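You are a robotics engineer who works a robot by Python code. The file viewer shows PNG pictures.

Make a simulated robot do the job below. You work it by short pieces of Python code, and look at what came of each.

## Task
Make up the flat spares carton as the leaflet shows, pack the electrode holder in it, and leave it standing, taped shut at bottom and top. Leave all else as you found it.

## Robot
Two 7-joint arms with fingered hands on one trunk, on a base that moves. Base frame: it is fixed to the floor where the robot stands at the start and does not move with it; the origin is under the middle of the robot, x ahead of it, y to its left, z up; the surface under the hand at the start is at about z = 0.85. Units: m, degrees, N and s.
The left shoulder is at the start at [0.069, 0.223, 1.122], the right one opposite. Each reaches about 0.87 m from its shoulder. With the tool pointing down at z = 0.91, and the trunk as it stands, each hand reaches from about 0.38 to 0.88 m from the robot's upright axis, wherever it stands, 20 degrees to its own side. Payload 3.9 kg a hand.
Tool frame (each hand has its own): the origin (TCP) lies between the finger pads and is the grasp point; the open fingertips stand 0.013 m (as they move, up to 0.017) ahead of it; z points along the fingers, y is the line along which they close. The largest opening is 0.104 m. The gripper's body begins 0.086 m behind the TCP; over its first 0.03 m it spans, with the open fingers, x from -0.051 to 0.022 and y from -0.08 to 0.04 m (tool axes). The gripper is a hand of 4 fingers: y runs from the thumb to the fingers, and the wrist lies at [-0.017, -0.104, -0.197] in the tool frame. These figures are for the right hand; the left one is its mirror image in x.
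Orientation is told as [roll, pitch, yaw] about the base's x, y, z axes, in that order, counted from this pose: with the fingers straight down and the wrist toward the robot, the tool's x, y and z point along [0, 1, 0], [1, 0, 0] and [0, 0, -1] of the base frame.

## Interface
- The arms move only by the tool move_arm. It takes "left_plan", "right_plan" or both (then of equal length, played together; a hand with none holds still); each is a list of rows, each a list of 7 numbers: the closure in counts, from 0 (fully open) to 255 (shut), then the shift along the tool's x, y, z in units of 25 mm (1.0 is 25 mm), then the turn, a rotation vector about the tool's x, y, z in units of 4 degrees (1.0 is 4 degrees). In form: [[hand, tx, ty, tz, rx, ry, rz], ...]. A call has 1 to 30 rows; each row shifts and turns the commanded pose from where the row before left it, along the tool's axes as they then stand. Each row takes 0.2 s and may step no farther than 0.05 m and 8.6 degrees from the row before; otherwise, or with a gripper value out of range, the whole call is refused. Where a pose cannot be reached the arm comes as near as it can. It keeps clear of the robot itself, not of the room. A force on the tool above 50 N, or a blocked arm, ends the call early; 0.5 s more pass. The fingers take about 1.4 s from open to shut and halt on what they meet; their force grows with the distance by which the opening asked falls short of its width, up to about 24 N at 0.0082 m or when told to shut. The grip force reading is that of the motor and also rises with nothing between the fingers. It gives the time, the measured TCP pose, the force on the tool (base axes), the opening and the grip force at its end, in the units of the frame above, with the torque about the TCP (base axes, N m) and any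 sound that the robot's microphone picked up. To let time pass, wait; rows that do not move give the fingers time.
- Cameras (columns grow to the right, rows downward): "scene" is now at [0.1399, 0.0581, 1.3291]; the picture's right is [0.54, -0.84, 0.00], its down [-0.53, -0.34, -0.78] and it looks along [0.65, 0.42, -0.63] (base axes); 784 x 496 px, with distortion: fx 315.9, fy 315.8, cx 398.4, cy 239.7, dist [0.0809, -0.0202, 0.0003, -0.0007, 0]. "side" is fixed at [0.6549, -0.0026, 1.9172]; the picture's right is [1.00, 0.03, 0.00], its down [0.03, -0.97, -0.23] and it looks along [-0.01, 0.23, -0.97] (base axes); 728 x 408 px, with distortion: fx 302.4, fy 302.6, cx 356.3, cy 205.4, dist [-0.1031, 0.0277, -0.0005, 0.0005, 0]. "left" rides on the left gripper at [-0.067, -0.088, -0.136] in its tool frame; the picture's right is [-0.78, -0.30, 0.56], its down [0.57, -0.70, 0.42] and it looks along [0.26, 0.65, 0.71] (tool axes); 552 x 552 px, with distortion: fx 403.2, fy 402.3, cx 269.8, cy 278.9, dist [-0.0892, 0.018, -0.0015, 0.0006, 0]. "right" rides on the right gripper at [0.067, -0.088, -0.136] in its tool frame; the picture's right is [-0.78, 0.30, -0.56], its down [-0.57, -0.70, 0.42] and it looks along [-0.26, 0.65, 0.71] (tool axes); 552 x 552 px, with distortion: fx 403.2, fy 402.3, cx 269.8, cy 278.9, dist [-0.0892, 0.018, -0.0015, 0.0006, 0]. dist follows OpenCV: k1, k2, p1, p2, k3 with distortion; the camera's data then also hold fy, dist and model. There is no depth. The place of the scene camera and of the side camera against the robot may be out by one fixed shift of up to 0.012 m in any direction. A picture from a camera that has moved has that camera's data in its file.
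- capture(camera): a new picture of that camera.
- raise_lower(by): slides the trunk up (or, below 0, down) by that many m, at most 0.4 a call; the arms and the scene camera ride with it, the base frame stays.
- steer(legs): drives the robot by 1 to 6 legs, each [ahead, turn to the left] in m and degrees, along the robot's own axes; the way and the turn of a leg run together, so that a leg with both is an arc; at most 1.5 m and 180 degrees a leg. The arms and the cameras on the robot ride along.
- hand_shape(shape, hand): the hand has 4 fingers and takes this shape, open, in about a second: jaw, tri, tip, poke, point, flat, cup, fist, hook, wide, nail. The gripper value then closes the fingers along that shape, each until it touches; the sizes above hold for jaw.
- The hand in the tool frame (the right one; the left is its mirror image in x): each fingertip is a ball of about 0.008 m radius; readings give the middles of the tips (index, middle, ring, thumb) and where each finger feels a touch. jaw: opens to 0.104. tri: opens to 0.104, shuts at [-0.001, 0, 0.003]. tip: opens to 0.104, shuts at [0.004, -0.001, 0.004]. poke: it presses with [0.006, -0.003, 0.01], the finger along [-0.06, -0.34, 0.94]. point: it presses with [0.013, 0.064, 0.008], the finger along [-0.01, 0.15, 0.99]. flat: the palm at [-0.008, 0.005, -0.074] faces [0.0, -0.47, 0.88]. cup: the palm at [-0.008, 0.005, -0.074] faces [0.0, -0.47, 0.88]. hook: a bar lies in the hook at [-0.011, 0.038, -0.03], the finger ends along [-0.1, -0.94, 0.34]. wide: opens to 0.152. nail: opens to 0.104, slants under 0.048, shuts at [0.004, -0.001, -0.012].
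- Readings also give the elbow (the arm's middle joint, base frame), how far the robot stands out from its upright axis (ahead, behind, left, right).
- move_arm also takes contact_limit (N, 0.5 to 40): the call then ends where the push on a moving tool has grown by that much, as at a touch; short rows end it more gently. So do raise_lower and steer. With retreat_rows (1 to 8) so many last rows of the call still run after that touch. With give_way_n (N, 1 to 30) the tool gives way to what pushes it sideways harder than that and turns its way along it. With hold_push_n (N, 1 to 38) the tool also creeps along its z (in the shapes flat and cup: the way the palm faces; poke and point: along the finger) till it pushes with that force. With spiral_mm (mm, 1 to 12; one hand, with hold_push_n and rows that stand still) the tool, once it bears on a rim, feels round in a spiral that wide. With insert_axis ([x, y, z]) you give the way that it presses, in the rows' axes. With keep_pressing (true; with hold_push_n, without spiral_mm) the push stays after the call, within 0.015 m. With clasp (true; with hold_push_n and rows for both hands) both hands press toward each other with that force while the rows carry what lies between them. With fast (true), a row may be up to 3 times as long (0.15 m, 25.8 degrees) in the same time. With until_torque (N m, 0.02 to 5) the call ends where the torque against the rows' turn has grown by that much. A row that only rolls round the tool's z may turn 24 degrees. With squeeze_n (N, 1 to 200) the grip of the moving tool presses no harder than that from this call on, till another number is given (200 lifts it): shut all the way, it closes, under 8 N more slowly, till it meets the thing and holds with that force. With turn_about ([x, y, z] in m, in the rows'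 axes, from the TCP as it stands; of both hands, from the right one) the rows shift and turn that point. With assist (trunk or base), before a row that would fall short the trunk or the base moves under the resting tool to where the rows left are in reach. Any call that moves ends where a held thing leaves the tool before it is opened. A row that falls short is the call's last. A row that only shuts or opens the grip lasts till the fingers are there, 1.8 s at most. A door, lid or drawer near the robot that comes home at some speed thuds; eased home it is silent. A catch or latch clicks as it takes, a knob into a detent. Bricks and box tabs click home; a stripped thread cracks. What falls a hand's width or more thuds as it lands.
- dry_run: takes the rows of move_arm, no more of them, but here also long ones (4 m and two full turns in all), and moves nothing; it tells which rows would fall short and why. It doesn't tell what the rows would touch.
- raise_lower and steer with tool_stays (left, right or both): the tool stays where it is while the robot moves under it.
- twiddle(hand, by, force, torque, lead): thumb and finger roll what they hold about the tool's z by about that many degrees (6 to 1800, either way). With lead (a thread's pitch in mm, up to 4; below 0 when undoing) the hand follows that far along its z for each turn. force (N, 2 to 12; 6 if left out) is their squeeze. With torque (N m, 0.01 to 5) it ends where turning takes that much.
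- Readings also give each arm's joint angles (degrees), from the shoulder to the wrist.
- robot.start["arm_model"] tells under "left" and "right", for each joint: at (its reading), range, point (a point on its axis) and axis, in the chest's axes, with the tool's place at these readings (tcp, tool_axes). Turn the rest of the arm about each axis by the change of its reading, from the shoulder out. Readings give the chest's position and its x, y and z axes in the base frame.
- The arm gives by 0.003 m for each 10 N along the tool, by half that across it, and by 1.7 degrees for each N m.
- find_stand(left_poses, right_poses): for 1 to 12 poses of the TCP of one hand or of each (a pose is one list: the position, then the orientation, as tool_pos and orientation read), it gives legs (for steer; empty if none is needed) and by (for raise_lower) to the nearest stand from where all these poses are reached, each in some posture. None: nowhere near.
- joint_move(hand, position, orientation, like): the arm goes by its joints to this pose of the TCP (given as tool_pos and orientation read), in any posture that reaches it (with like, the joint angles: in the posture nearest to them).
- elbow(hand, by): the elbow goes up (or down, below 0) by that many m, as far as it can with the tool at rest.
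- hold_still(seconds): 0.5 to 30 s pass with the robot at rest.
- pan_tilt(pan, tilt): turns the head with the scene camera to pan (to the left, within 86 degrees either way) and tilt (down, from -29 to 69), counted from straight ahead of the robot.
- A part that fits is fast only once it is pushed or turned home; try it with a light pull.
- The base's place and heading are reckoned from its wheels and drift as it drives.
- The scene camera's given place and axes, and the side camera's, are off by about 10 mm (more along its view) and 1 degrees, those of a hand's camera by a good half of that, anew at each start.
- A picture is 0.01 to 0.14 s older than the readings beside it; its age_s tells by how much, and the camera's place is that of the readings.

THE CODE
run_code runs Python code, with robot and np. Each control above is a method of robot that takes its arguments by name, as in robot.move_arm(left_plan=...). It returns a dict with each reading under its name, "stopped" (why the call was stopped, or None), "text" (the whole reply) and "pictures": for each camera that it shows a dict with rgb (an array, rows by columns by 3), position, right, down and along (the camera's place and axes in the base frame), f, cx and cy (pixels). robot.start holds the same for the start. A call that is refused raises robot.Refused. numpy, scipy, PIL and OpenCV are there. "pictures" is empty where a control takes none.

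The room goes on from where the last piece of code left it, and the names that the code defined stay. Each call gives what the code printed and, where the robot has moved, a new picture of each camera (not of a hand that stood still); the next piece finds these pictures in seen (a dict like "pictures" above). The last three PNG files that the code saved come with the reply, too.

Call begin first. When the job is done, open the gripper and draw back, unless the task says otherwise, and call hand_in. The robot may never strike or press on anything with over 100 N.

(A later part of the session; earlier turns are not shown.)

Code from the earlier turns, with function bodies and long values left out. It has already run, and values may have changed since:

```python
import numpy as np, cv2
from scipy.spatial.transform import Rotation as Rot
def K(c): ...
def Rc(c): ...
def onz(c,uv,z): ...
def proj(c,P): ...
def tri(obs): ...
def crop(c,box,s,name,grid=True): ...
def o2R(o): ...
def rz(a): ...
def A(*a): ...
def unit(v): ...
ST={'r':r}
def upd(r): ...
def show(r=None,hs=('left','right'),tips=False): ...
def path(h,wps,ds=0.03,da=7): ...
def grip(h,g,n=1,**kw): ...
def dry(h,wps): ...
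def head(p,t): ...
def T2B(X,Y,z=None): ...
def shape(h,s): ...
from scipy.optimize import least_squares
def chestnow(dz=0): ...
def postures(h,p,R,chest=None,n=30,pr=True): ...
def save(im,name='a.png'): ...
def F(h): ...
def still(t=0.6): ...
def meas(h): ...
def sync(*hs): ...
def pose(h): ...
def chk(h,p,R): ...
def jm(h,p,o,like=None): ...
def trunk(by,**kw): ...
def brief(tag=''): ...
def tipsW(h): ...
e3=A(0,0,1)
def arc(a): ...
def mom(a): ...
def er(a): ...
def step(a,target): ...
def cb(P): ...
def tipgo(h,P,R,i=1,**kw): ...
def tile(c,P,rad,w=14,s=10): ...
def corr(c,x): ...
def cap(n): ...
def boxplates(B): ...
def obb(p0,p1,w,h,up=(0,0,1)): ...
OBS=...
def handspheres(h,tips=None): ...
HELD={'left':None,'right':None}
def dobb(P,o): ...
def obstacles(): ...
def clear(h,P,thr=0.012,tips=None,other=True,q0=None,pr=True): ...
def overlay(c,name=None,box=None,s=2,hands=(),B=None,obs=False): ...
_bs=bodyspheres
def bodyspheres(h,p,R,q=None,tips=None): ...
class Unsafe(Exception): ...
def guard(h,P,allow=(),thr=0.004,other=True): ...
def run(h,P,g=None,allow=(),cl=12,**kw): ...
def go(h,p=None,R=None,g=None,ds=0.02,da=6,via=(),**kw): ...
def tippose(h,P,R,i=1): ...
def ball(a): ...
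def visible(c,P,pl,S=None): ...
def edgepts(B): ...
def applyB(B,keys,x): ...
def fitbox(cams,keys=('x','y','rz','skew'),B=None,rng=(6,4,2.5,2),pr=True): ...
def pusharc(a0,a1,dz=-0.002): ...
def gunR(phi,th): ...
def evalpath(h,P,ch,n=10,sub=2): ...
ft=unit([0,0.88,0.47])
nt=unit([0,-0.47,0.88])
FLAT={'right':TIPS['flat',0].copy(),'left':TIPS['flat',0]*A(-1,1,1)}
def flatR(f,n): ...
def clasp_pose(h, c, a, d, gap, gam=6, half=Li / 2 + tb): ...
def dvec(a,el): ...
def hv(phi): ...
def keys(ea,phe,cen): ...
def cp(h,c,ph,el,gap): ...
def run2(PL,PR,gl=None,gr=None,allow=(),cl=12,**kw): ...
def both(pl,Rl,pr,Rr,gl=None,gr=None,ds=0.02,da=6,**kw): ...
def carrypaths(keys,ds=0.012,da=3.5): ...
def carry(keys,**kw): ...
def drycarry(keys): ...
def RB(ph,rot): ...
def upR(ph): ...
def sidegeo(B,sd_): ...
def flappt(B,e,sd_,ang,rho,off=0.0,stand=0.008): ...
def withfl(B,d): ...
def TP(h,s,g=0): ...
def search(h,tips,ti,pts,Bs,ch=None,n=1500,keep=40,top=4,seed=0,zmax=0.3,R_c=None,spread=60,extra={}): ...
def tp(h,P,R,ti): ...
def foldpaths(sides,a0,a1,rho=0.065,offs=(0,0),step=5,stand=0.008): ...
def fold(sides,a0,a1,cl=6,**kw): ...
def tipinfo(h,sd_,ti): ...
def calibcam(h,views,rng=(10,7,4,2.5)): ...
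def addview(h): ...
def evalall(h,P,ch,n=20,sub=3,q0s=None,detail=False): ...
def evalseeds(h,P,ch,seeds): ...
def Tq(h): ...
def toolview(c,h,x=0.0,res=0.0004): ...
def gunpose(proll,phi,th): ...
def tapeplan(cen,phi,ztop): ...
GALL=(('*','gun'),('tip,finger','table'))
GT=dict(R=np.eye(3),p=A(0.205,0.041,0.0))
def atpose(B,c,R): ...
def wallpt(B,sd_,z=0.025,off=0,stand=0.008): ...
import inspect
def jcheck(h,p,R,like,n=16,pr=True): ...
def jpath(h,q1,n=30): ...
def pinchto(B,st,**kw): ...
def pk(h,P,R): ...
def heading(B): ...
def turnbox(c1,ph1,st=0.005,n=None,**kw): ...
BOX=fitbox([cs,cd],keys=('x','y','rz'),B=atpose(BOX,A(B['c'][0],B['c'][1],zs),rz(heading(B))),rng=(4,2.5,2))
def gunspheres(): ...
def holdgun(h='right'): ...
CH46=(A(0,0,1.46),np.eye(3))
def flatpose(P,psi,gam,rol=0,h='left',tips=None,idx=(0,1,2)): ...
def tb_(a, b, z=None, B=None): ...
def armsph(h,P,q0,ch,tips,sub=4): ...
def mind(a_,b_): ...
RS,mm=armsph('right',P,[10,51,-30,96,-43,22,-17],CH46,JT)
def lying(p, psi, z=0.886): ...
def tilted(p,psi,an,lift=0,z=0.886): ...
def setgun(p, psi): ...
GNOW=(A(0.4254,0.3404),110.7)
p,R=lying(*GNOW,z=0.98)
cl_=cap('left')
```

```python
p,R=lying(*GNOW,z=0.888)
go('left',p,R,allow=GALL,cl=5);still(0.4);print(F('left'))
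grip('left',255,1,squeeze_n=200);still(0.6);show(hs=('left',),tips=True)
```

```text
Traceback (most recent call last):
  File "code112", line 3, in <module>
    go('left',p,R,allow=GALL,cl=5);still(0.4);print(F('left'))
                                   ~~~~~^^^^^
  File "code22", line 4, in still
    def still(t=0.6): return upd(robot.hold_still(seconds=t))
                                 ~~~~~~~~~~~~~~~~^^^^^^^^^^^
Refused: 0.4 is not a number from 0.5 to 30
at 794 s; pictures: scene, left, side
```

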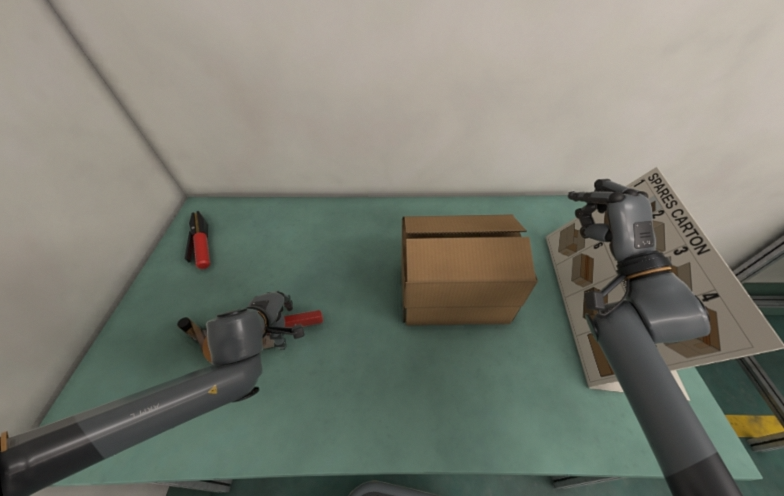

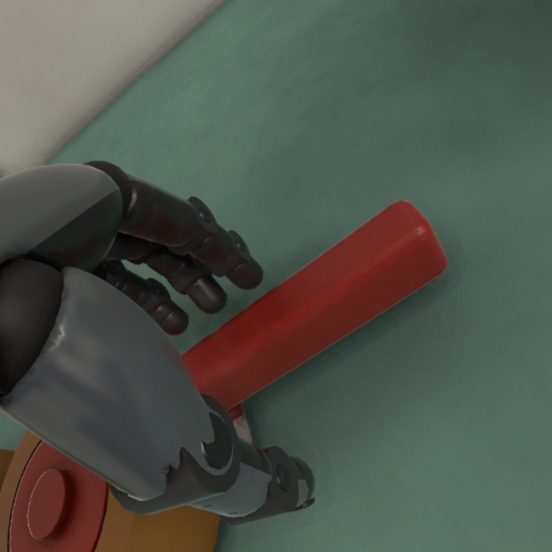

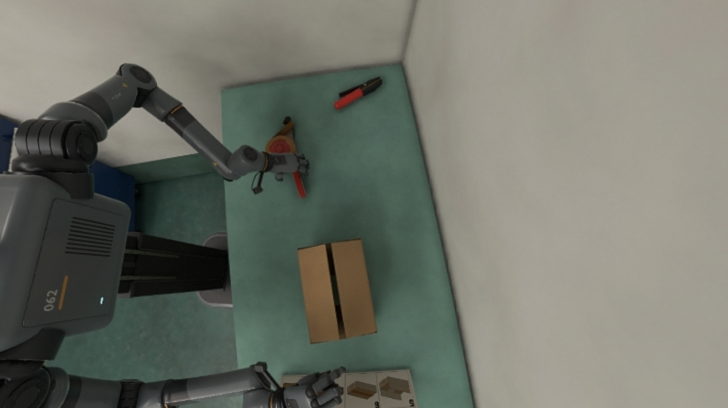

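```python
def ft_(h,tag=''):
    R_=meas(h)[1];print(tag,h[0],'Ftool',np.round(F(h)@R_,1),'Ttool',np.round(Tq(h)@R_,2),'gap',ST['r'][h+'_finger_gap'],'gf',ST['r'][h+'_gripper_force'],ST['r']['stopped'] or '',[l for l in ST['r']['text'].split('\n') if 'sound' in l.lower() or 'heard' in l.lower()])
def touch(h): return [l for l in ST['r']['text'].split('\n') if l.startswith(h+'_touch')]
grip('left',255,1,squeeze_n=200);still(0.6);ft_('left');print(ST['r']['left_fingertips'],touch('left'))
GMID=(T2B(0.48,0.16,0)[:2],178.0)
for u in (0.33,0.66):
    p=GNOW[0]+(GMID[0]-GNOW[0])*min(1,u*1.3);psi=GNOW[1]+(GMID[1]-GNOW[1])*u
    go('left',*lying(p,psi,z=0.8885),allow=GALL,cl=10,ds=0.008,da=3);still(0.5);ft_('left',u)
print(ST['r']['left_fingertips'],touch('left'))
```

```text
l Ftool [-0.4  0.2  0. ] Ttool [-0.06  0.03 -0.01] gap 0.022 gf 24.0  []
[[-0.0094, 0.0233, 0.0043], [0.0113, 0.0249, 0.0034], [0.0312, 0.026, 0.0001], [-0.0002, -0.0095, 0.0015]] ['left_touch: [[-0.0085, 0.0193, 0.0033], [0.0112, 0.0193, 0.003], [0.032, 0.0192, 0.0003], [0.0004, -0.0025, 0.002]]']
0.33 l Ftool [-0.7  1.4  0.2] Ttool [ 0.02 -0.04  0.17] gap 0.0197 gf 23.7  []
0.66 l Ftool [-0.1  1.2  0.1] Ttool [-0.02 -0.05  0.16] gap 0.0192 gf 23.9  []
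[[-0.009, 0.0218, 0.0043], [0.0109, 0.0249, 0.0035], [0.0315, 0.0254, 0.0007], [-0.0009, -0.01, 0.0016]] ['left_touch: [[-0.008, 0.0176, 0.0039], [0.0118, 0.0189, 0.0031], [0.0318, 0.0204, 0.0], [-0.0009, -0.0041, 0.0022]]']
at 805 s; pictures: scene, left, side
```

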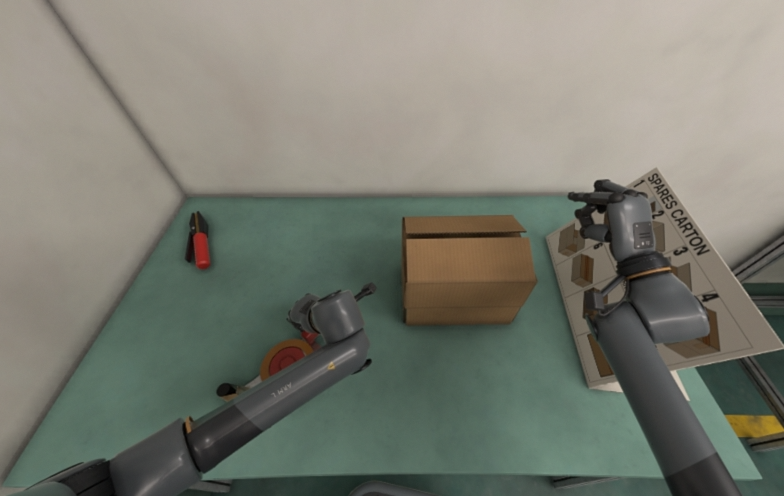

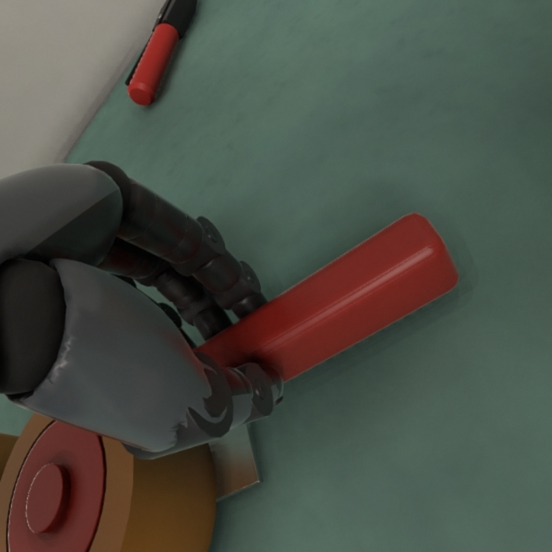

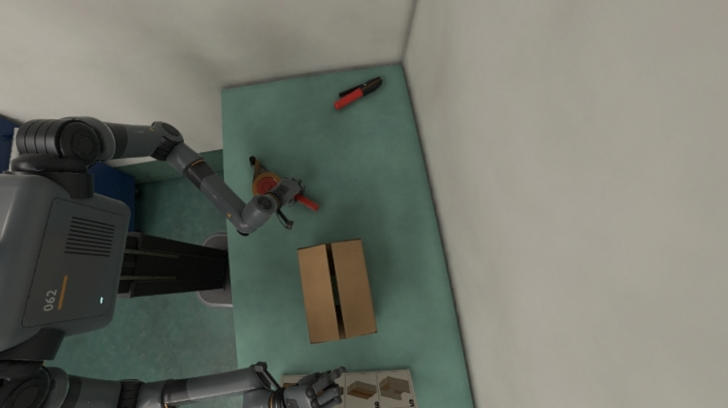

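```python
go('left',*lying(GMID[0],181,z=0.8885),allow=GALL,cl=10,ds=0.008,da=3);still(0.5);ft_('left')
go('left',*lying(GMID[0],178,z=0.8885),allow=GALL,cl=10,ds=0.008,da=3);still(0.5);ft_('left')
grip('left',90,1);setgun(*GMID)
go('left',pose('left')[0]+A(0,0,0.07),allow=GALL,cl=5)
LPARK=(A(0.50,0.50,1.06),o2R([0,-25,15]))
go('left',*LPARK,via=[(A(0.48,0.33,1.02),o2R([0,-10,50]))],cl=None);still(0.5);show(hs=('left',))
head(20,58)
cs=cap('scene');cd=cap('side');cl_=cap('left')
crop(cs,(230,200,450,420),5,'a.png');crop(cd,(220,150,340,240),9,'b.png')
```

```text
l Ftool [ 0.9  0.9 -0. ] Ttool [-0.03 -0.    0.16] gap 0.0191 gf 24.0  []
 l Ftool [ 0.9 -0.  -0.2] Ttool [-0.   -0.04  0.02] gap 0.0192 gf 24.0  []
t 817.8 stopped: None
  left [0.4995, 0.5, 1.06] [-0.1, -24.9, 15.3] F [-0.2, -1.1, 0.1] T [-0.01, -0.01, 0.04] gap 0.0685 gf 0.1 jaw q [-29.7, 69.3, -5.5, 106.4, -19.0, -22.3, 92.7]
   > left_mean force: [0.32, 0.09, 0.1]
   > right_mean force: [0.45, 0.09, 0.2]
   > stops so far: 1, the hardest at 53 N
at 819 s; pictures: scene, left, side, a.png, b.png
```

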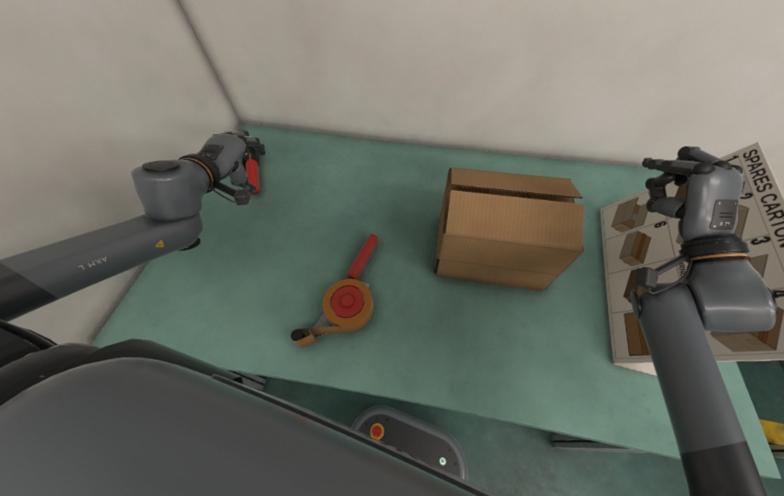

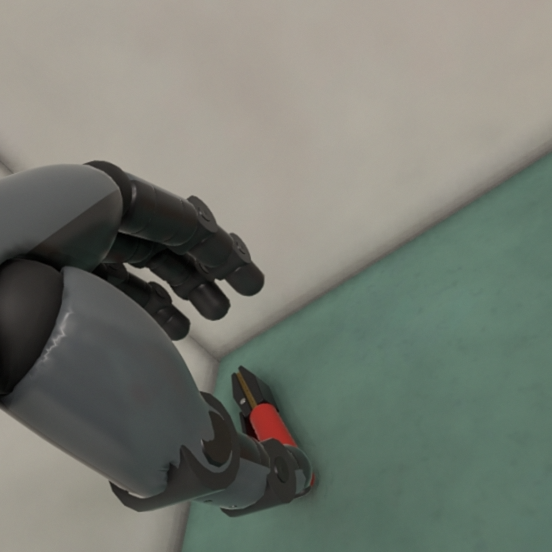

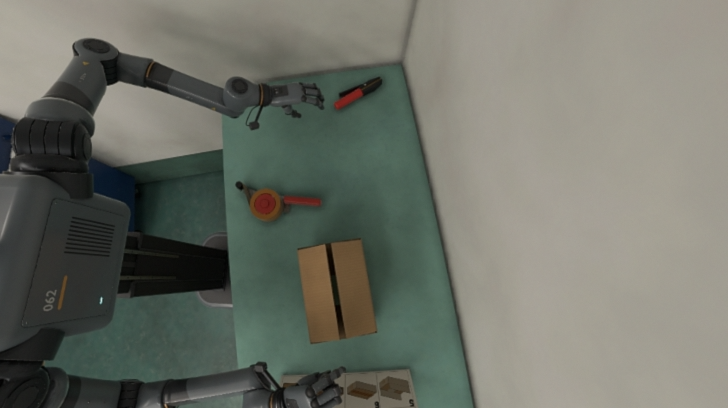

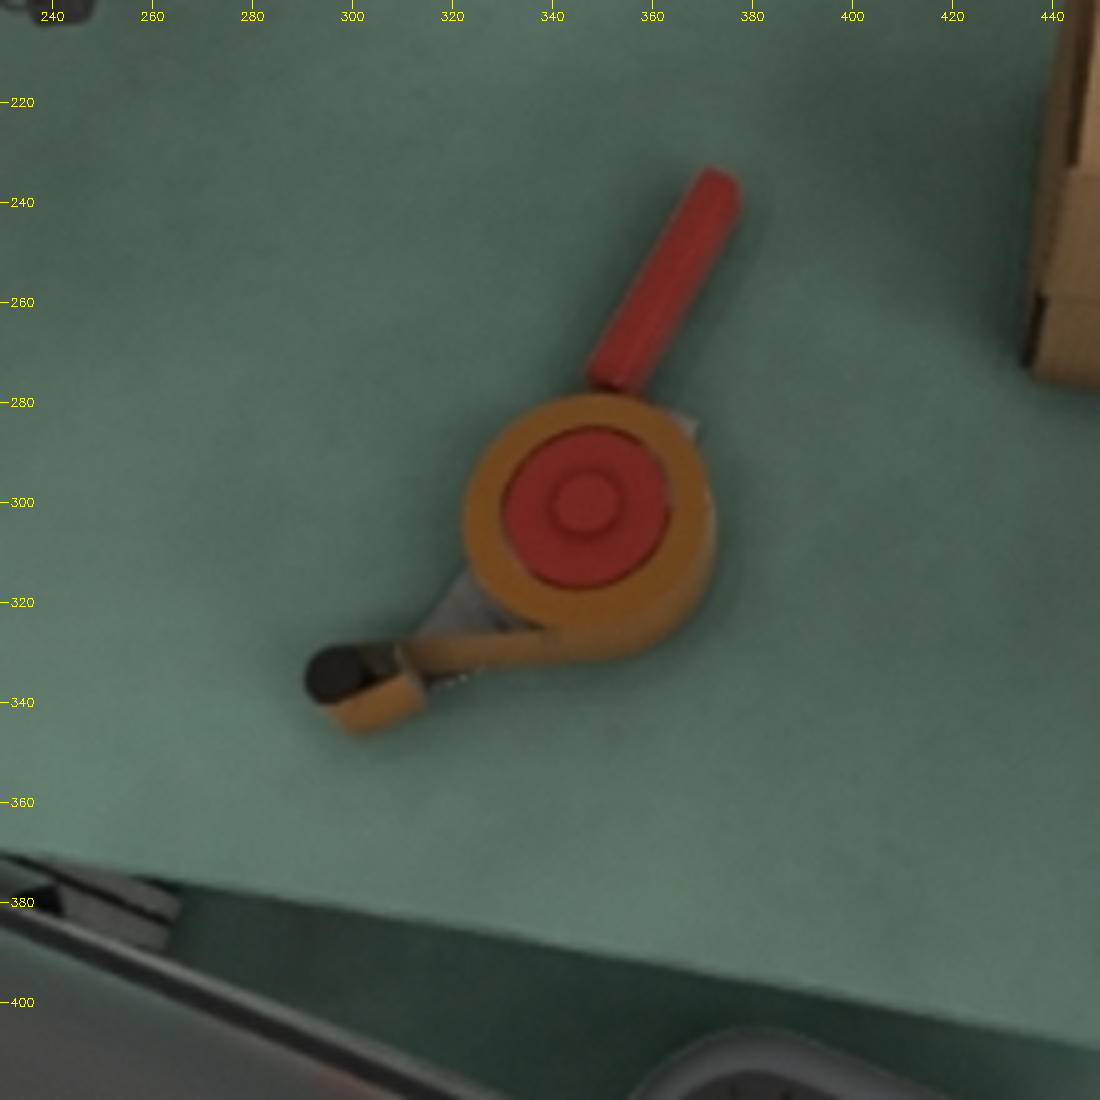

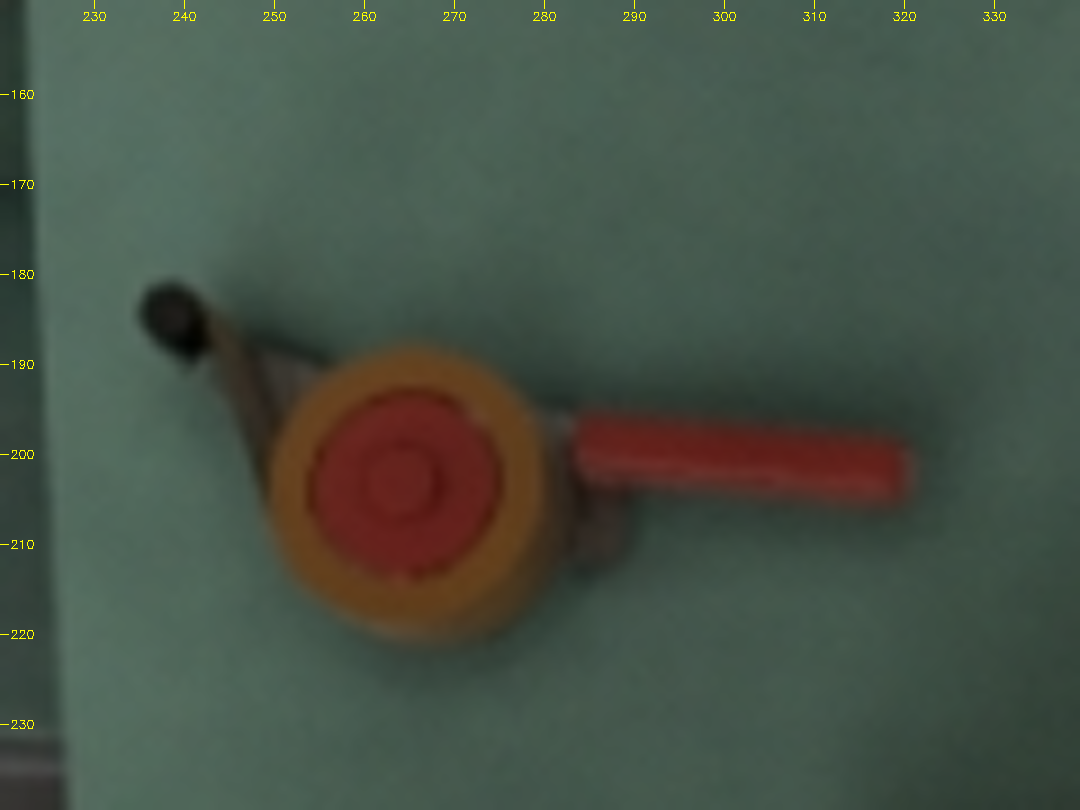

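```python
from scipy.ndimage import map_coordinates
GD=dict(ru=-0.104,rv=0.0626,rr=0.054,cr=0.038,rw=0.025,lw=0.027,lr=0.012,hv=0.041,hw=0.004,hb=0.0105,hh=0.017,h0=-0.167,h1=-0.29,he=0.005)
def gunedges(o,R,cam,D=None):
    # R columns: u, v, w ; returns points, tangents, part ids
    D=D or GD;oc=(np.array(cam['position'])-o)@R;P=[];T=[];I=[]
    def circ(cu,cv,w,r,n,i,sel=None):
        an=np.linspace(0,2*np.pi,n,endpoint=False)
        for a_ in an: P.append((cu+r*np.cos(a_),cv+r*np.sin(a_),w));T.append((-np.sin(a_),np.cos(a_),0));I.append(i)
    circ(D['ru'],D['rv'],D['rw'],D['cr'],48,0);circ(D['ru'],D['rv'],D['rw'],D['rr'],48,1);circ(0,0,D['lw'],D['lr'],24,2)
    # handle silhouettes (rounded box)
    d=unit(A(oc[1]-D['hv'],oc[2]-D['hw']));
    for sg in (1,-1):
        n=sg*A(-d[1],d[0]);q=np.sign(n)*A(D['hb']-D['he'],D['hh']-D['he'])+n*D['he']
        for u in np.linspace(D['h0']-0.012,D['h1']+0.01,16): P.append((u,D['hv']+q[0],D['hw']+q[1]));T.append((1,0,0));I.append(3)
    return o+np.array(P)@R.T,np.array(T)@R.T,np.array(I)
def gunoverlay(c,o,R,name,s=5,pad=25):
    P,T,I=gunedges(o,R,c);uv=proj(c,P);hh,ww=c['rgb'].shape[:2]
    x0,y0=np.clip(uv.min(0)-pad,0,None).astype(int);x1,y1=np.minimum(uv.max(0)+pad,(ww,hh)).astype(int)
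    s=max(1,min(s,int(1100/max(x1-x0,y1-y0))))
    im=cv2.resize(np.ascontiguousarray(c['rgb'][y0:y1,x0:x1]),None,fx=s,fy=s,interpolation=cv2.INTER_CUBIC)
    for q in uv: cv2.circle(im,tuple(int(x) for x in (q-(x0,y0)+.5)*s),1,(0,255,255),-1)
    if name: save(im,name)
    return im
def fitgun(cams,o,R,free=(0,1,2,3,4,5),dims=(),rng=(6,4,2.5,2),prior=0.15,pr=True,piv=None):
    D=dict(GD);S=[_bs(h,*meas(h),ST['r'][h+'_joint angles']) for h in ('left','right')]
    keep=[np.array([not n.startswith('gun') for n in s_[0]]) for s_ in S];S=(np.vstack([s_[1][k] for s_,k in zip(S,keep)]),np.concatenate([s_[2][k] for s_,k in zip(S,keep)]))
    pv=A(-0.205,0.041,0.004) if piv is None else piv
    def ap(x):
        y=np.zeros(6);y[list(free)]=x[:len(free)];R2=R@Rot.from_rotvec(np.radians(y[3:])).as_matrix();D2=dict(D)
        for k,v in zip(dims,x[len(free):]): D2[k]+=v*0.002
        return o+R@pv+R@y[:3]*0.002-R2@pv,R2,D2
    for w in rng:
        M=[]
        for c in cams:
            P,T,I=gunedges(o,R,c,D);pc=(P-np.array(c['position']))@Rc(c).T
            ok=visible(c,P,boxplates(BOX),S)&(pc[:,2]>0.03)&(np.hypot(pc[:,0],pc[:,1])<1.4*pc[:,2])
            if (np.array(c['position'])-o)@R[:,2]<0.05: ok&=I==3
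            uv=proj(c,P);t=proj(c,P+T*0.002)-uv;t/=np.linalg.norm(t,axis=1)[:,None]+1e-9;n=np.c_[-t[:,1],t[:,0]]
            hh,ww=c['rgb'].shape[:2];ok&=(uv[:,0]>8)&(uv[:,0]<ww-8)&(uv[:,1]>8)&(uv[:,1]<hh-8);idx=np.where(ok)[0]
            if len(idx)==0: continue
            sc_=float(np.clip(c['f']/np.median(pc[idx,2])/600,0.7,3));s_=np.arange(-w*sc_,w*sc_+.01,0.25)
            im=cv2.GaussianBlur(c['rgb'].astype(np.float32),(0,0),0.6);Q=uv[idx,None]+n[idx,None]*s_[None,:,None]
            prof=np.stack([map_coordinates(im[...,j],[Q[...,1],Q[...,0]],order=1,mode='nearest') for j in range(3)],-1)
            sm=prof.sum(-1)+20;chro=np.stack([prof[...,0]/sm,prof[...,1]/sm],-1)*300
            g=np.where((I[idx]==2)[:,None],np.abs(np.gradient(sm,axis=1))/2,np.linalg.norm(np.gradient(chro,axis=1),axis=2))*4*np.exp(-0.3*(s_/(w*sc_))**2)[None]
            j=g.argmax(1);k=(g.max(1)>5)&(j>0)&(j<len(s_)-1)
            M.append((c,idx[k],n[k.nonzero()[0]*0+idx[k]],(uv[idx]+n[idx]*s_[j][:,None])[k],sc_))
        def res(x):
            o2,R2,D2=ap(x)
            return np.r_[np.concatenate([((proj(c,gunedges(o2,R2,c,D2)[0][i])-q)*n).sum(1)/sc_ for c,i,n,q,sc_ in M if len(i)]),x*prior]
        s_=least_squares(res,np.zeros(len(free)+len(dims)),loss='soft_l1',f_scale=0.5,max_nfev=10);o,R,D=ap(s_.x)
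    if pr: print('gunfit n',[len(m[1]) for m in M],'med %.2f'%np.median(np.abs(s_.fun)),'o',np.round(o,4),{k:round(D[k],4) for k in dims})
    return o,R,D
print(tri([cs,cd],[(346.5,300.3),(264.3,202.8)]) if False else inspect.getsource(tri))
o=onz(cs,(296,334.3),0.907) if True else None;print(o,onz(cd,(238.7,184.6),0.907))
o=A(*np.ravel(o)[:2],0.880);R=rz(177)
o,R,D=fitgun([cs,cd],o,R,free=(0,1,5),rng=(8,6,4))
o,R,D=fitgun([cs,cd],o,R,free=(0,1,5),dims=('ru','rv','rr','cr','rw','hv','hw','lw','hb'),rng=(3,2.5,2,2),prior=0.3)
print(np.degrees(np.arctan2(R[1,0],R[0,0])))
G_=dict(GD);GD.update(D);gunoverlay(cs,o,R,'a.png',s=7);gunoverlay(cd,o,R,'b.png',s=8)
```

```text
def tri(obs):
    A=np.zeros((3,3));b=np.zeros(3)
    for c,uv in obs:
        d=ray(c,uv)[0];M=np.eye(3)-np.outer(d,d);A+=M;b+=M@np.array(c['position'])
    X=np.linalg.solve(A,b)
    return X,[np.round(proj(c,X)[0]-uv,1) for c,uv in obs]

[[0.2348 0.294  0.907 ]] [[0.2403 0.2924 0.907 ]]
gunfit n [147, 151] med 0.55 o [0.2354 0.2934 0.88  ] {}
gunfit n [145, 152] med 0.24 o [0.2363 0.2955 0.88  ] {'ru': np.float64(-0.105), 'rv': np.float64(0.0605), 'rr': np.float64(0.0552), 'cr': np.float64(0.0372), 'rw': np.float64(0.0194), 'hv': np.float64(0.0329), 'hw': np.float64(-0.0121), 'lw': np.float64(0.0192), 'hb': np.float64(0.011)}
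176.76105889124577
at 819 s; pictures: a.png, b.png
```

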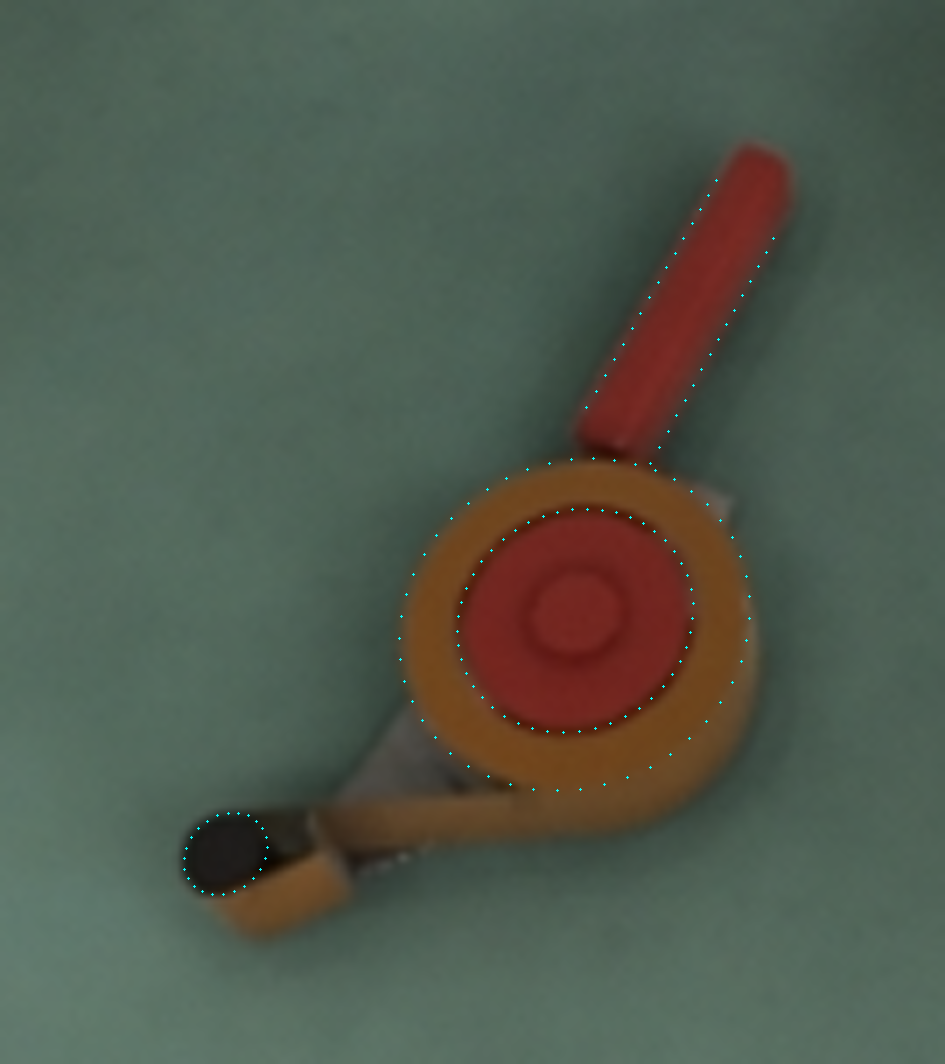

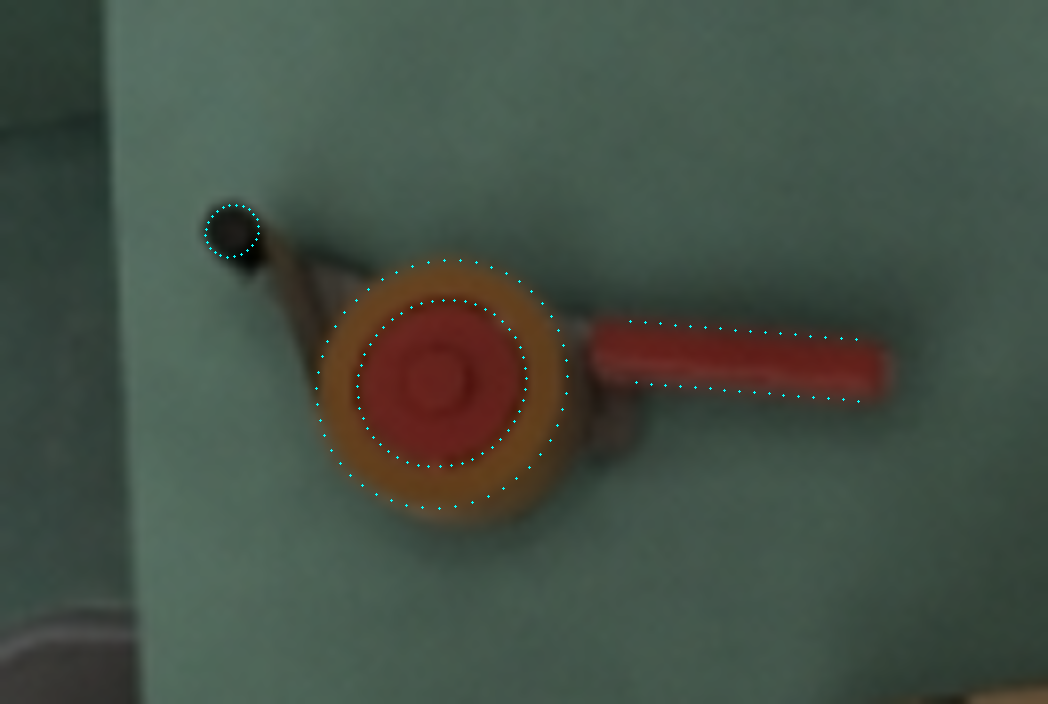

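```python
GD.update(G_);GD.update(rr=0.0548,cr=0.037)
o,R,D=fitgun([cs],o,R,free=(0,1,5),dims=('ru','rv','rr','cr','hv'),rng=(3,2.5,2,2),prior=0.3);GD.update(D)
psi=np.degrees(np.arctan2(R[1,0],R[0,0]));gp=o+R@A(-0.205,GD['hv'],0);print(psi,gp);GO,GRm=o,R
setgun(gp,psi);CS0,CD0=cs,cd
shape('right','jaw');grip('right',70,1,squeeze_n=200)
p,R=lying(gp,psi,z=1.0)
W=[(A(0.56,-0.05,1.20),o2R([10,-40,45])),(A(0.47,0.2,1.13),o2R([0,-8,80])),(p,R)]
print(dry('right',W));clear('right',path('right',W,0.02,6))
go('right',p,R,via=W[:-1],cl=None);still(0.5);show(hs=('right',))
cr=cap('right');gunoverlay(cr,GO,GRm,'a.png',s=2)
```

```text
gunfit n [146] med 0.32 o [0.2351 0.2928 0.88  ] {'ru': np.float64(-0.1049), 'rv': np.float64(0.059), 'rr': np.float64(0.0546), 'cr': np.float64(0.0371), 'hv': np.float64(0.034)}
176.34074614844113 [0.4375 0.2457 0.88  ]
every row is in reach
right fingertips at the last pose, as now bent (base frame): [[0.43, 0.292, 0.996], [0.452, 0.29, 0.996], [0.474, 0.288, 0.999], [0.435, 0.201, 0.997]]
clear right n 32 margin 21 err 0.000 q [ 104.    0. -126.   82.   73.    1.   41.] {}
t 829.0 stopped: None
  right [0.4378, 0.2457, 1.0007] [0.1, 0.0, 86.0] F [-0.6, 0.4, 0.1] T [-0.01, 0.0, -0.02] gap 0.0766 gf 0.0 jaw q [102.4, 0.6, -127.9, 80.2, 56.3, 2.4, 56.9]
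   > left_mean force: [-0.18, -0.34, -0.19]
   > right_mean force: [0.22, -0.04, 0.02]
   > stops so far: 1, the hardest at 53 N
at 829 s; pictures: scene, right, side, a.png
```

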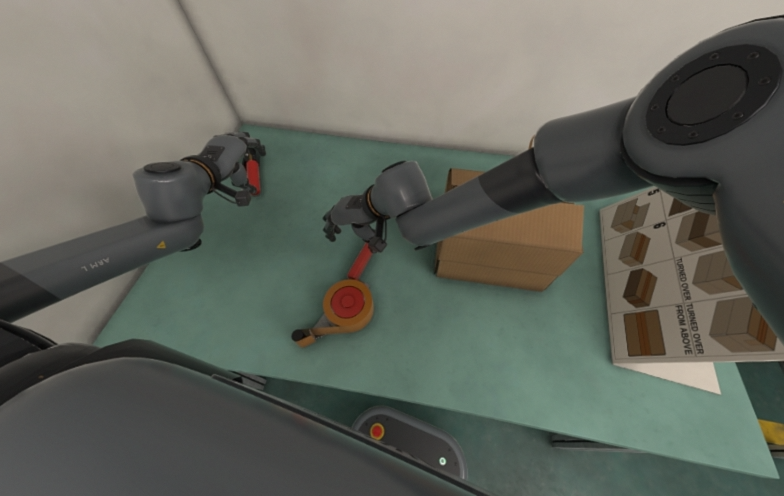

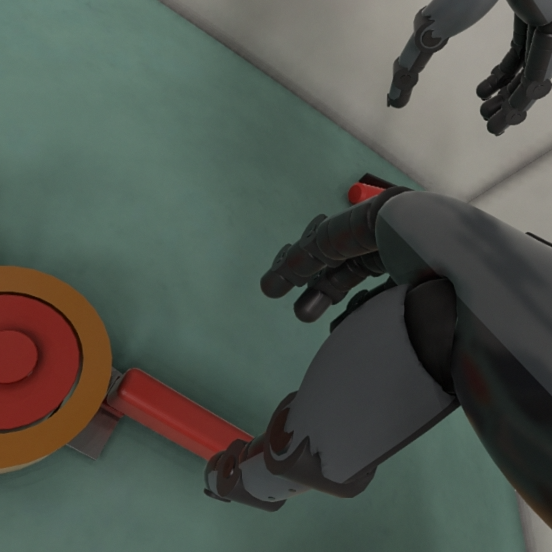

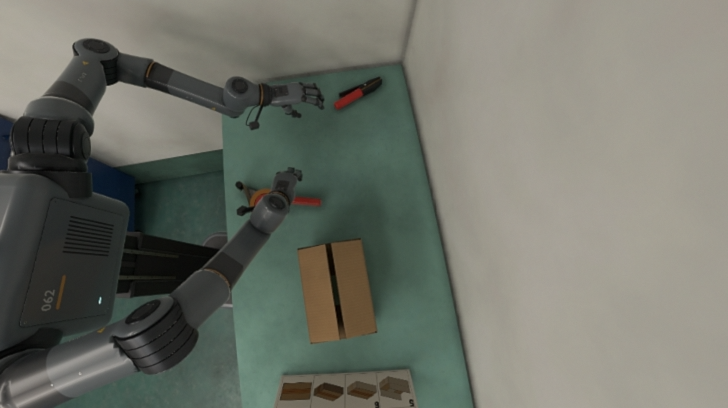

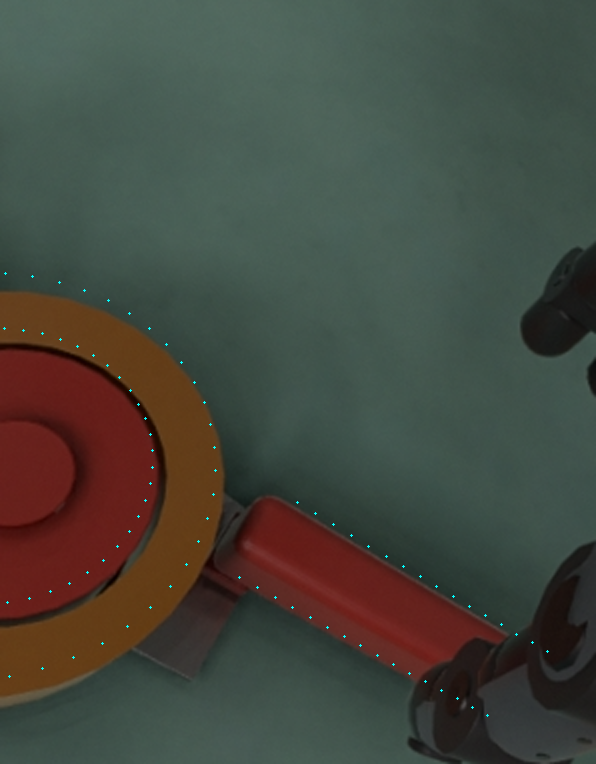

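```python
o,R,D=fitgun([cr],GO,GRm,free=(0,1,5),rng=(8,6,4,2.5));print(np.degrees(np.arctan2(R[1,0],R[0,0])))
o2,R2,D2=fitgun([cr],o,R,free=(0,1,5),dims=('rw','hv','hw','hb'),rng=(3,2.5,2),prior=0.3);print(np.degrees(np.arctan2(R2[1,0],R2[0,0])))
gunoverlay(cr,o,R,'a.png',s=2)
psi=np.degrees(np.arctan2(R[1,0],R[0,0]));gp=o+R@A(-0.205,GD['hv'],0);print(psi,gp);setgun(gp,psi)
r=upd(robot.elbow(hand='right',by=-0.08));sync('right');show(hs=('right',))
PRE=gunpose(tb_(0.0,-0.0,1.16),heading(BOX),72)
Pr=[pose('right'),lying(gp,psi),tilted(gp,psi,30),tilted(gp,psi,55,0.02),tilted(gp+A(0.08,0,0),psi+10,75,0.10),gunpose(A(0.50,0.22,1.02),heading(BOX),85),gunpose(A(0.56,0.18,1.12),heading(BOX),80),PRE]
evalall('right',Pr,chestnow(),q0s=[np.array(ST['r']['right_joint angles'])],detail=True,sub=3)
```

```text
gunfit n [65] med 0.22 o [0.2393 0.2897 0.88  ] {}
176.51253498626215
gunfit n [65] med 0.13 o [0.2396 0.2906 0.88  ] {'rw': np.float64(0.0229), 'hv': np.float64(0.0348), 'hw': np.float64(0.0037), 'hb': np.float64(0.0101)}
176.47844622755764
176.51253498626215 [0.4418 0.2433 0.88  ]
t 830.7 stopped: None
  right [0.438, 0.2457, 1.0006] [0.0, 0.0, 86.0] F [0.1, -0.3, -0.2] T [0.01, 0.01, -0.02] gap 0.0766 gf 0.1 jaw q [83.7, 9.3, -102.8, 83.1, 74.8, -23.8, 13.8]
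   > stops so far: 1, the hardest at 53 N
      [ 55.  -2. -86.  59.  67. -33. -15.] [ 0.3  -0.15  1.23] [0.45 0.14 1.08]
      [ 43.   6. -87.  91.   4. -54.  15.] [ 0.28 -0.2   1.19] [0.31 0.15 1.17]
      [ 29.   0. -93.  99. -32. -71.   8.] [ 0.21 -0.18  1.14] [0.16 0.16 1.19]
      [ 21.   8. -89. 113. -47. -61. -14.] [ 0.18 -0.23  1.13] [0.16 0.1  1.23]
      [ 36.  19. -70. 107. -36. -37. -19.] [ 0.26 -0.27  1.18] [0.33 0.06 1.25]
      [ 54.  27. -65. 113.  -8. -43. -29.] [ 0.33 -0.29  1.26] [0.39 0.04 1.36]
      [ 55.  70. -58. 129.  14. -24. -35.] [ 0.26 -0.45  1.37] [ 0.43 -0.15  1.42]
[  84.    9. -103.   83.   75.  -24.   14.] [20, 26, 22, 25, 30, 31, 14] [ 55.  70. -58. 129.  14. -24. -35.]
at 831 s; pictures: scene, side, a.png
```

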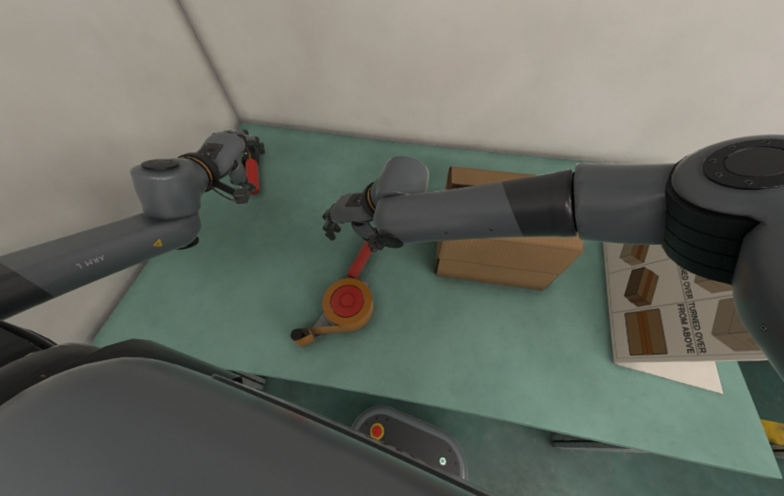

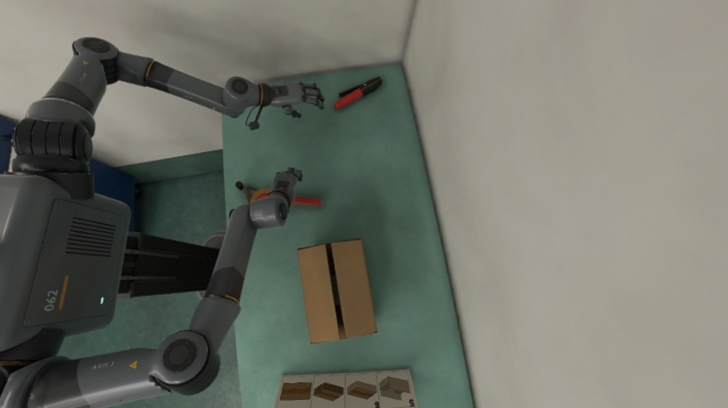

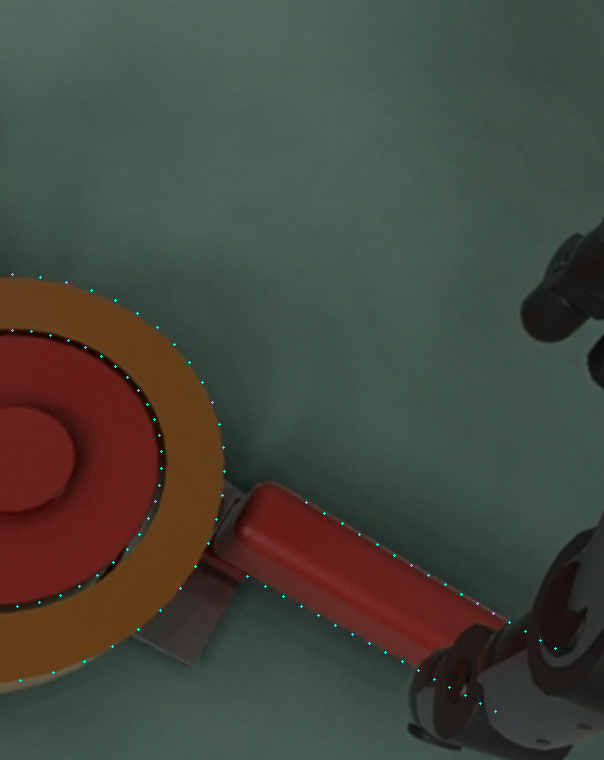

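```python
UG=0.193
gq=o+R@A(-UG,GD['hv']+0.007,0);p,Rg=lying(gq,psi,z=0.885)
go('right',p+A(0,0,0.03),Rg,allow=GALL,cl=6);go('right',p,Rg,allow=GALL,cl=4);still(0.5);ft_('right')
cr=cap('right');o,R,D=fitgun([cr],o,R,free=(0,1,5),rng=(4,2.5,2))
grip('right',255,1,squeeze_n=200);still(0.8);ft_('right');print(ST['r']['right_fingertips'],touch('right'))
cr=cap('right');cs=cap('scene');o,R,D=fitgun([cr],o,R,free=(0,1,5),rng=(4,2.5,2));gunoverlay(cr,o,R,'a.png',s=2)
FLIP=np.diag([1.,-1,-1])
def setGT(o,R,pr=True):
    p,Rt=meas('right');GT['p']=Rt.T@(o-p);GT['R']=Rt.T@R@FLIP;holdgun()
    if pr: print('GT p',np.round(GT['p'],4),'rot',np.round(np.degrees(Rot.from_matrix(GT['R']).as_rotvec()),1))
def gunnow(): p,Rt=meas('right');return p+Rt@GT['p'],Rt@GT['R']@FLIP
setGT(o,R)
GRIP0=pose('right')
def tilt2(an,fw=0,lift=0,base=None):
    p0,R_=base or GRIP0;piv=p0+R_@(GT0+A(0.011,0,0));piv[2]=0.852
    Q=Rot.from_rotvec(R_[:,1]*np.radians(-an)).as_matrix()
    return piv+Q@(p0-piv)+e3*lift-R_[:,0]*fw,Q@R_
GT0=GT['p'].copy()
W=[tilt2(15,0.01),tilt2(30,0.03),tilt2(45,0.07),tilt2(55,0.10,0.015),tilt2(70,0.15,0.04),tilt2(90,0.22,0.06)]
print(dry('right',W));clear('right',path('right',W,0.02,6))
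```

```text
r Ftool [ 0.3  0.2 -0. ] Ttool [0.03 0.01 0.  ] gap 0.0766 gf 0.2  []
gunfit n [67] med 0.30 o [0.2391 0.2909 0.88  ] {}
 r Ftool [ 0.  -0.5 -0.2] Ttool [-0.04  0.   -0.  ] gap 0.0206 gf 24.0  []
[[0.0084, 0.0259, 0.0032], [-0.0106, 0.0274, 0.0031], [-0.0319, 0.0258, 0.0004], [-0.0001, -0.0057, 0.0019]] ['right_touch: [[0.0093, 0.0214, 0.0042], [-0.0115, 0.0211, 0.0027], [-0.0319, 0.0199, 0.0005], [-0.0006, -0.0008, 0.0022]]']
gunfit n [69] med 0.32 o [0.24   0.2907 0.88  ] {}
GT p [0.1934 0.0423 0.0054] rot [ 0.1 -0.1  1.2]
every row is in reach
right fingertips at the last pose, as now bent (base frame): [[0.417, 0.264, 1.107], [0.416, 0.265, 1.127], [0.413, 0.264, 1.148], [0.414, 0.232, 1.116]]
clear right n 18 margin 26 err 0.000 q [  49.    3. -101.   87.  -50.  -74.   19.] {('gun roller', 'table'): (0.003, 0), ('gun blade', 'table'): (0.011, 0), ('gun roll', 'table'): (0.007, 0), ('gun plate', 'table'): (-0.002, 0), ('tip', 'gun handle'): (-0.007, 0), ('thumb', 'gun handle'): (0.003, 0), ('gun handle', 'gun handle'): (-0.017, 0), ('gun plate', 'gun handle'): (-0.012, 2), ('gun roll', 'gun roll'): (-0.04, 0), ('gun handle', 'gun roll'): (0.005, 1), ('gun plate', 'gun roll'): (-0.035, 2), ('gun roller', 'gun nose'): (-0.03, 5), ('gun blade', 'gun nose'): (-0.013, 8), ('gun roll', 'gun nose'): (0.002, 1), ('gun plate', 'gun nose'): (-0.025, 2), ('gun roll', 'gun handle'): (0.012, 2), ('gun roller', 'gun roll'): (-0.005, 14), ('gun blade', 'gun roll'): (-0.02, 11)}
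at 841 s; pictures: scene, right, side, a.png
```

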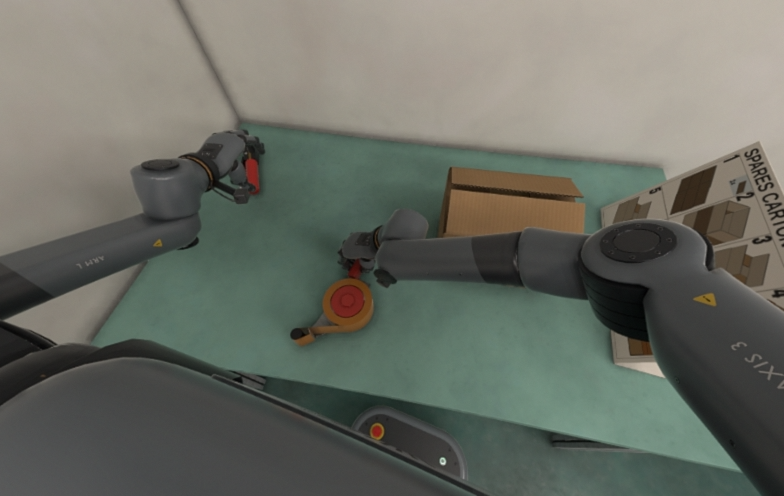

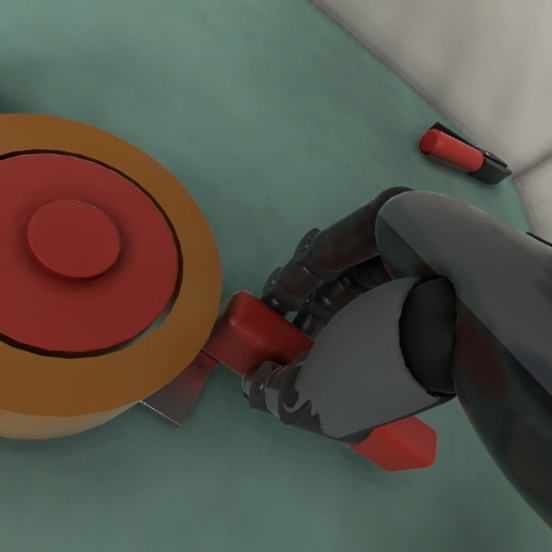

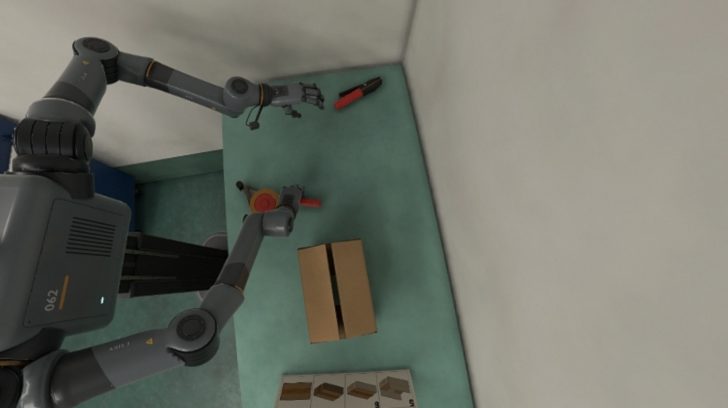

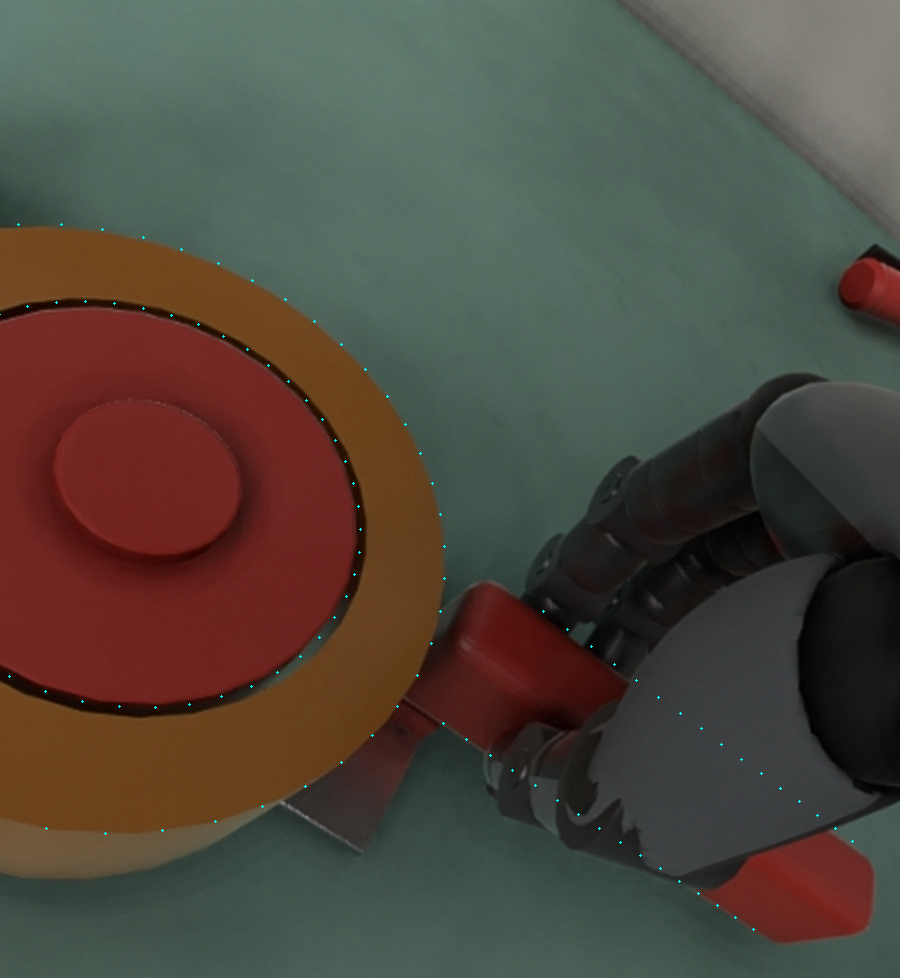

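```python
for k in ('gun handle','gun roll','gun nose'): OBS.pop(k,None)
GT_TABLE=(('gun roller,gun blade,gun roll,gun plate,tip,finger','table'),)
def track(free=(0,1,2,3,4,5),extra=(),name=None,rng=(8,5,3,2),pr=True,prior=0.12):
    c=cap('right');o,R,D=fitgun([c]+list(extra),*gunnow(),free=free,rng=rng,prior=prior,pr=pr,piv=A(-UG,GD['hv'],0.004));setGT(o,R)
    if name: gunoverlay(c,o,R,name,s=2)
    return o,R
track()
for w in W[:3]:
    go('right',*w,allow=GT_TABLE,cl=8,ds=0.01,da=3);still(0.5);ft_('right');track()
track(name='a.png')
```

```text
gunfit n [67] med 0.20 o [0.24   0.2903 0.879 ] {}
GT p [0.1933 0.0419 0.0064] rot [ 0.8 -0.5  1.2]
 r Ftool [ 1.  -0.5  2.7] Ttool [-0.07 -0.01 -0.04] gap 0.0205 gf 24.0  []
gunfit n [67] med 0.28 o [0.2423 0.2907 0.8813] {}
GT p [0.192  0.0425 0.0051] rot [-0.5  0.3  0.6]
 r Ftool [ 1.2 -0.6  2.4] Ttool [-0.06 -0.06  0.01] gap 0.0205 gf 24.0  []
gunfit n [70] med 0.25 o [0.2552 0.2923 0.8792] {}
GT p [0.1936 0.0452 0.0092] rot [-1.   0.1  1.1]
 r Ftool [ 2.9 -0.6  2.2] Ttool [-0.07 -0.1  -0.02] gap 0.021 gf 24.1  []
gunfit n [64] med 0.34 o [0.2937 0.2929 0.8748] {}
GT p [0.1917 0.0491 0.014 ] rot [-3.1 -1.8  2.1]
gunfit n [65] med 0.32 o [0.2933 0.2929 0.875 ] {}
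GT p [0.1918 0.0491 0.0136] rot [-3.3 -1.6  2. ]
at 850 s; pictures: scene, right, side, a.png
```

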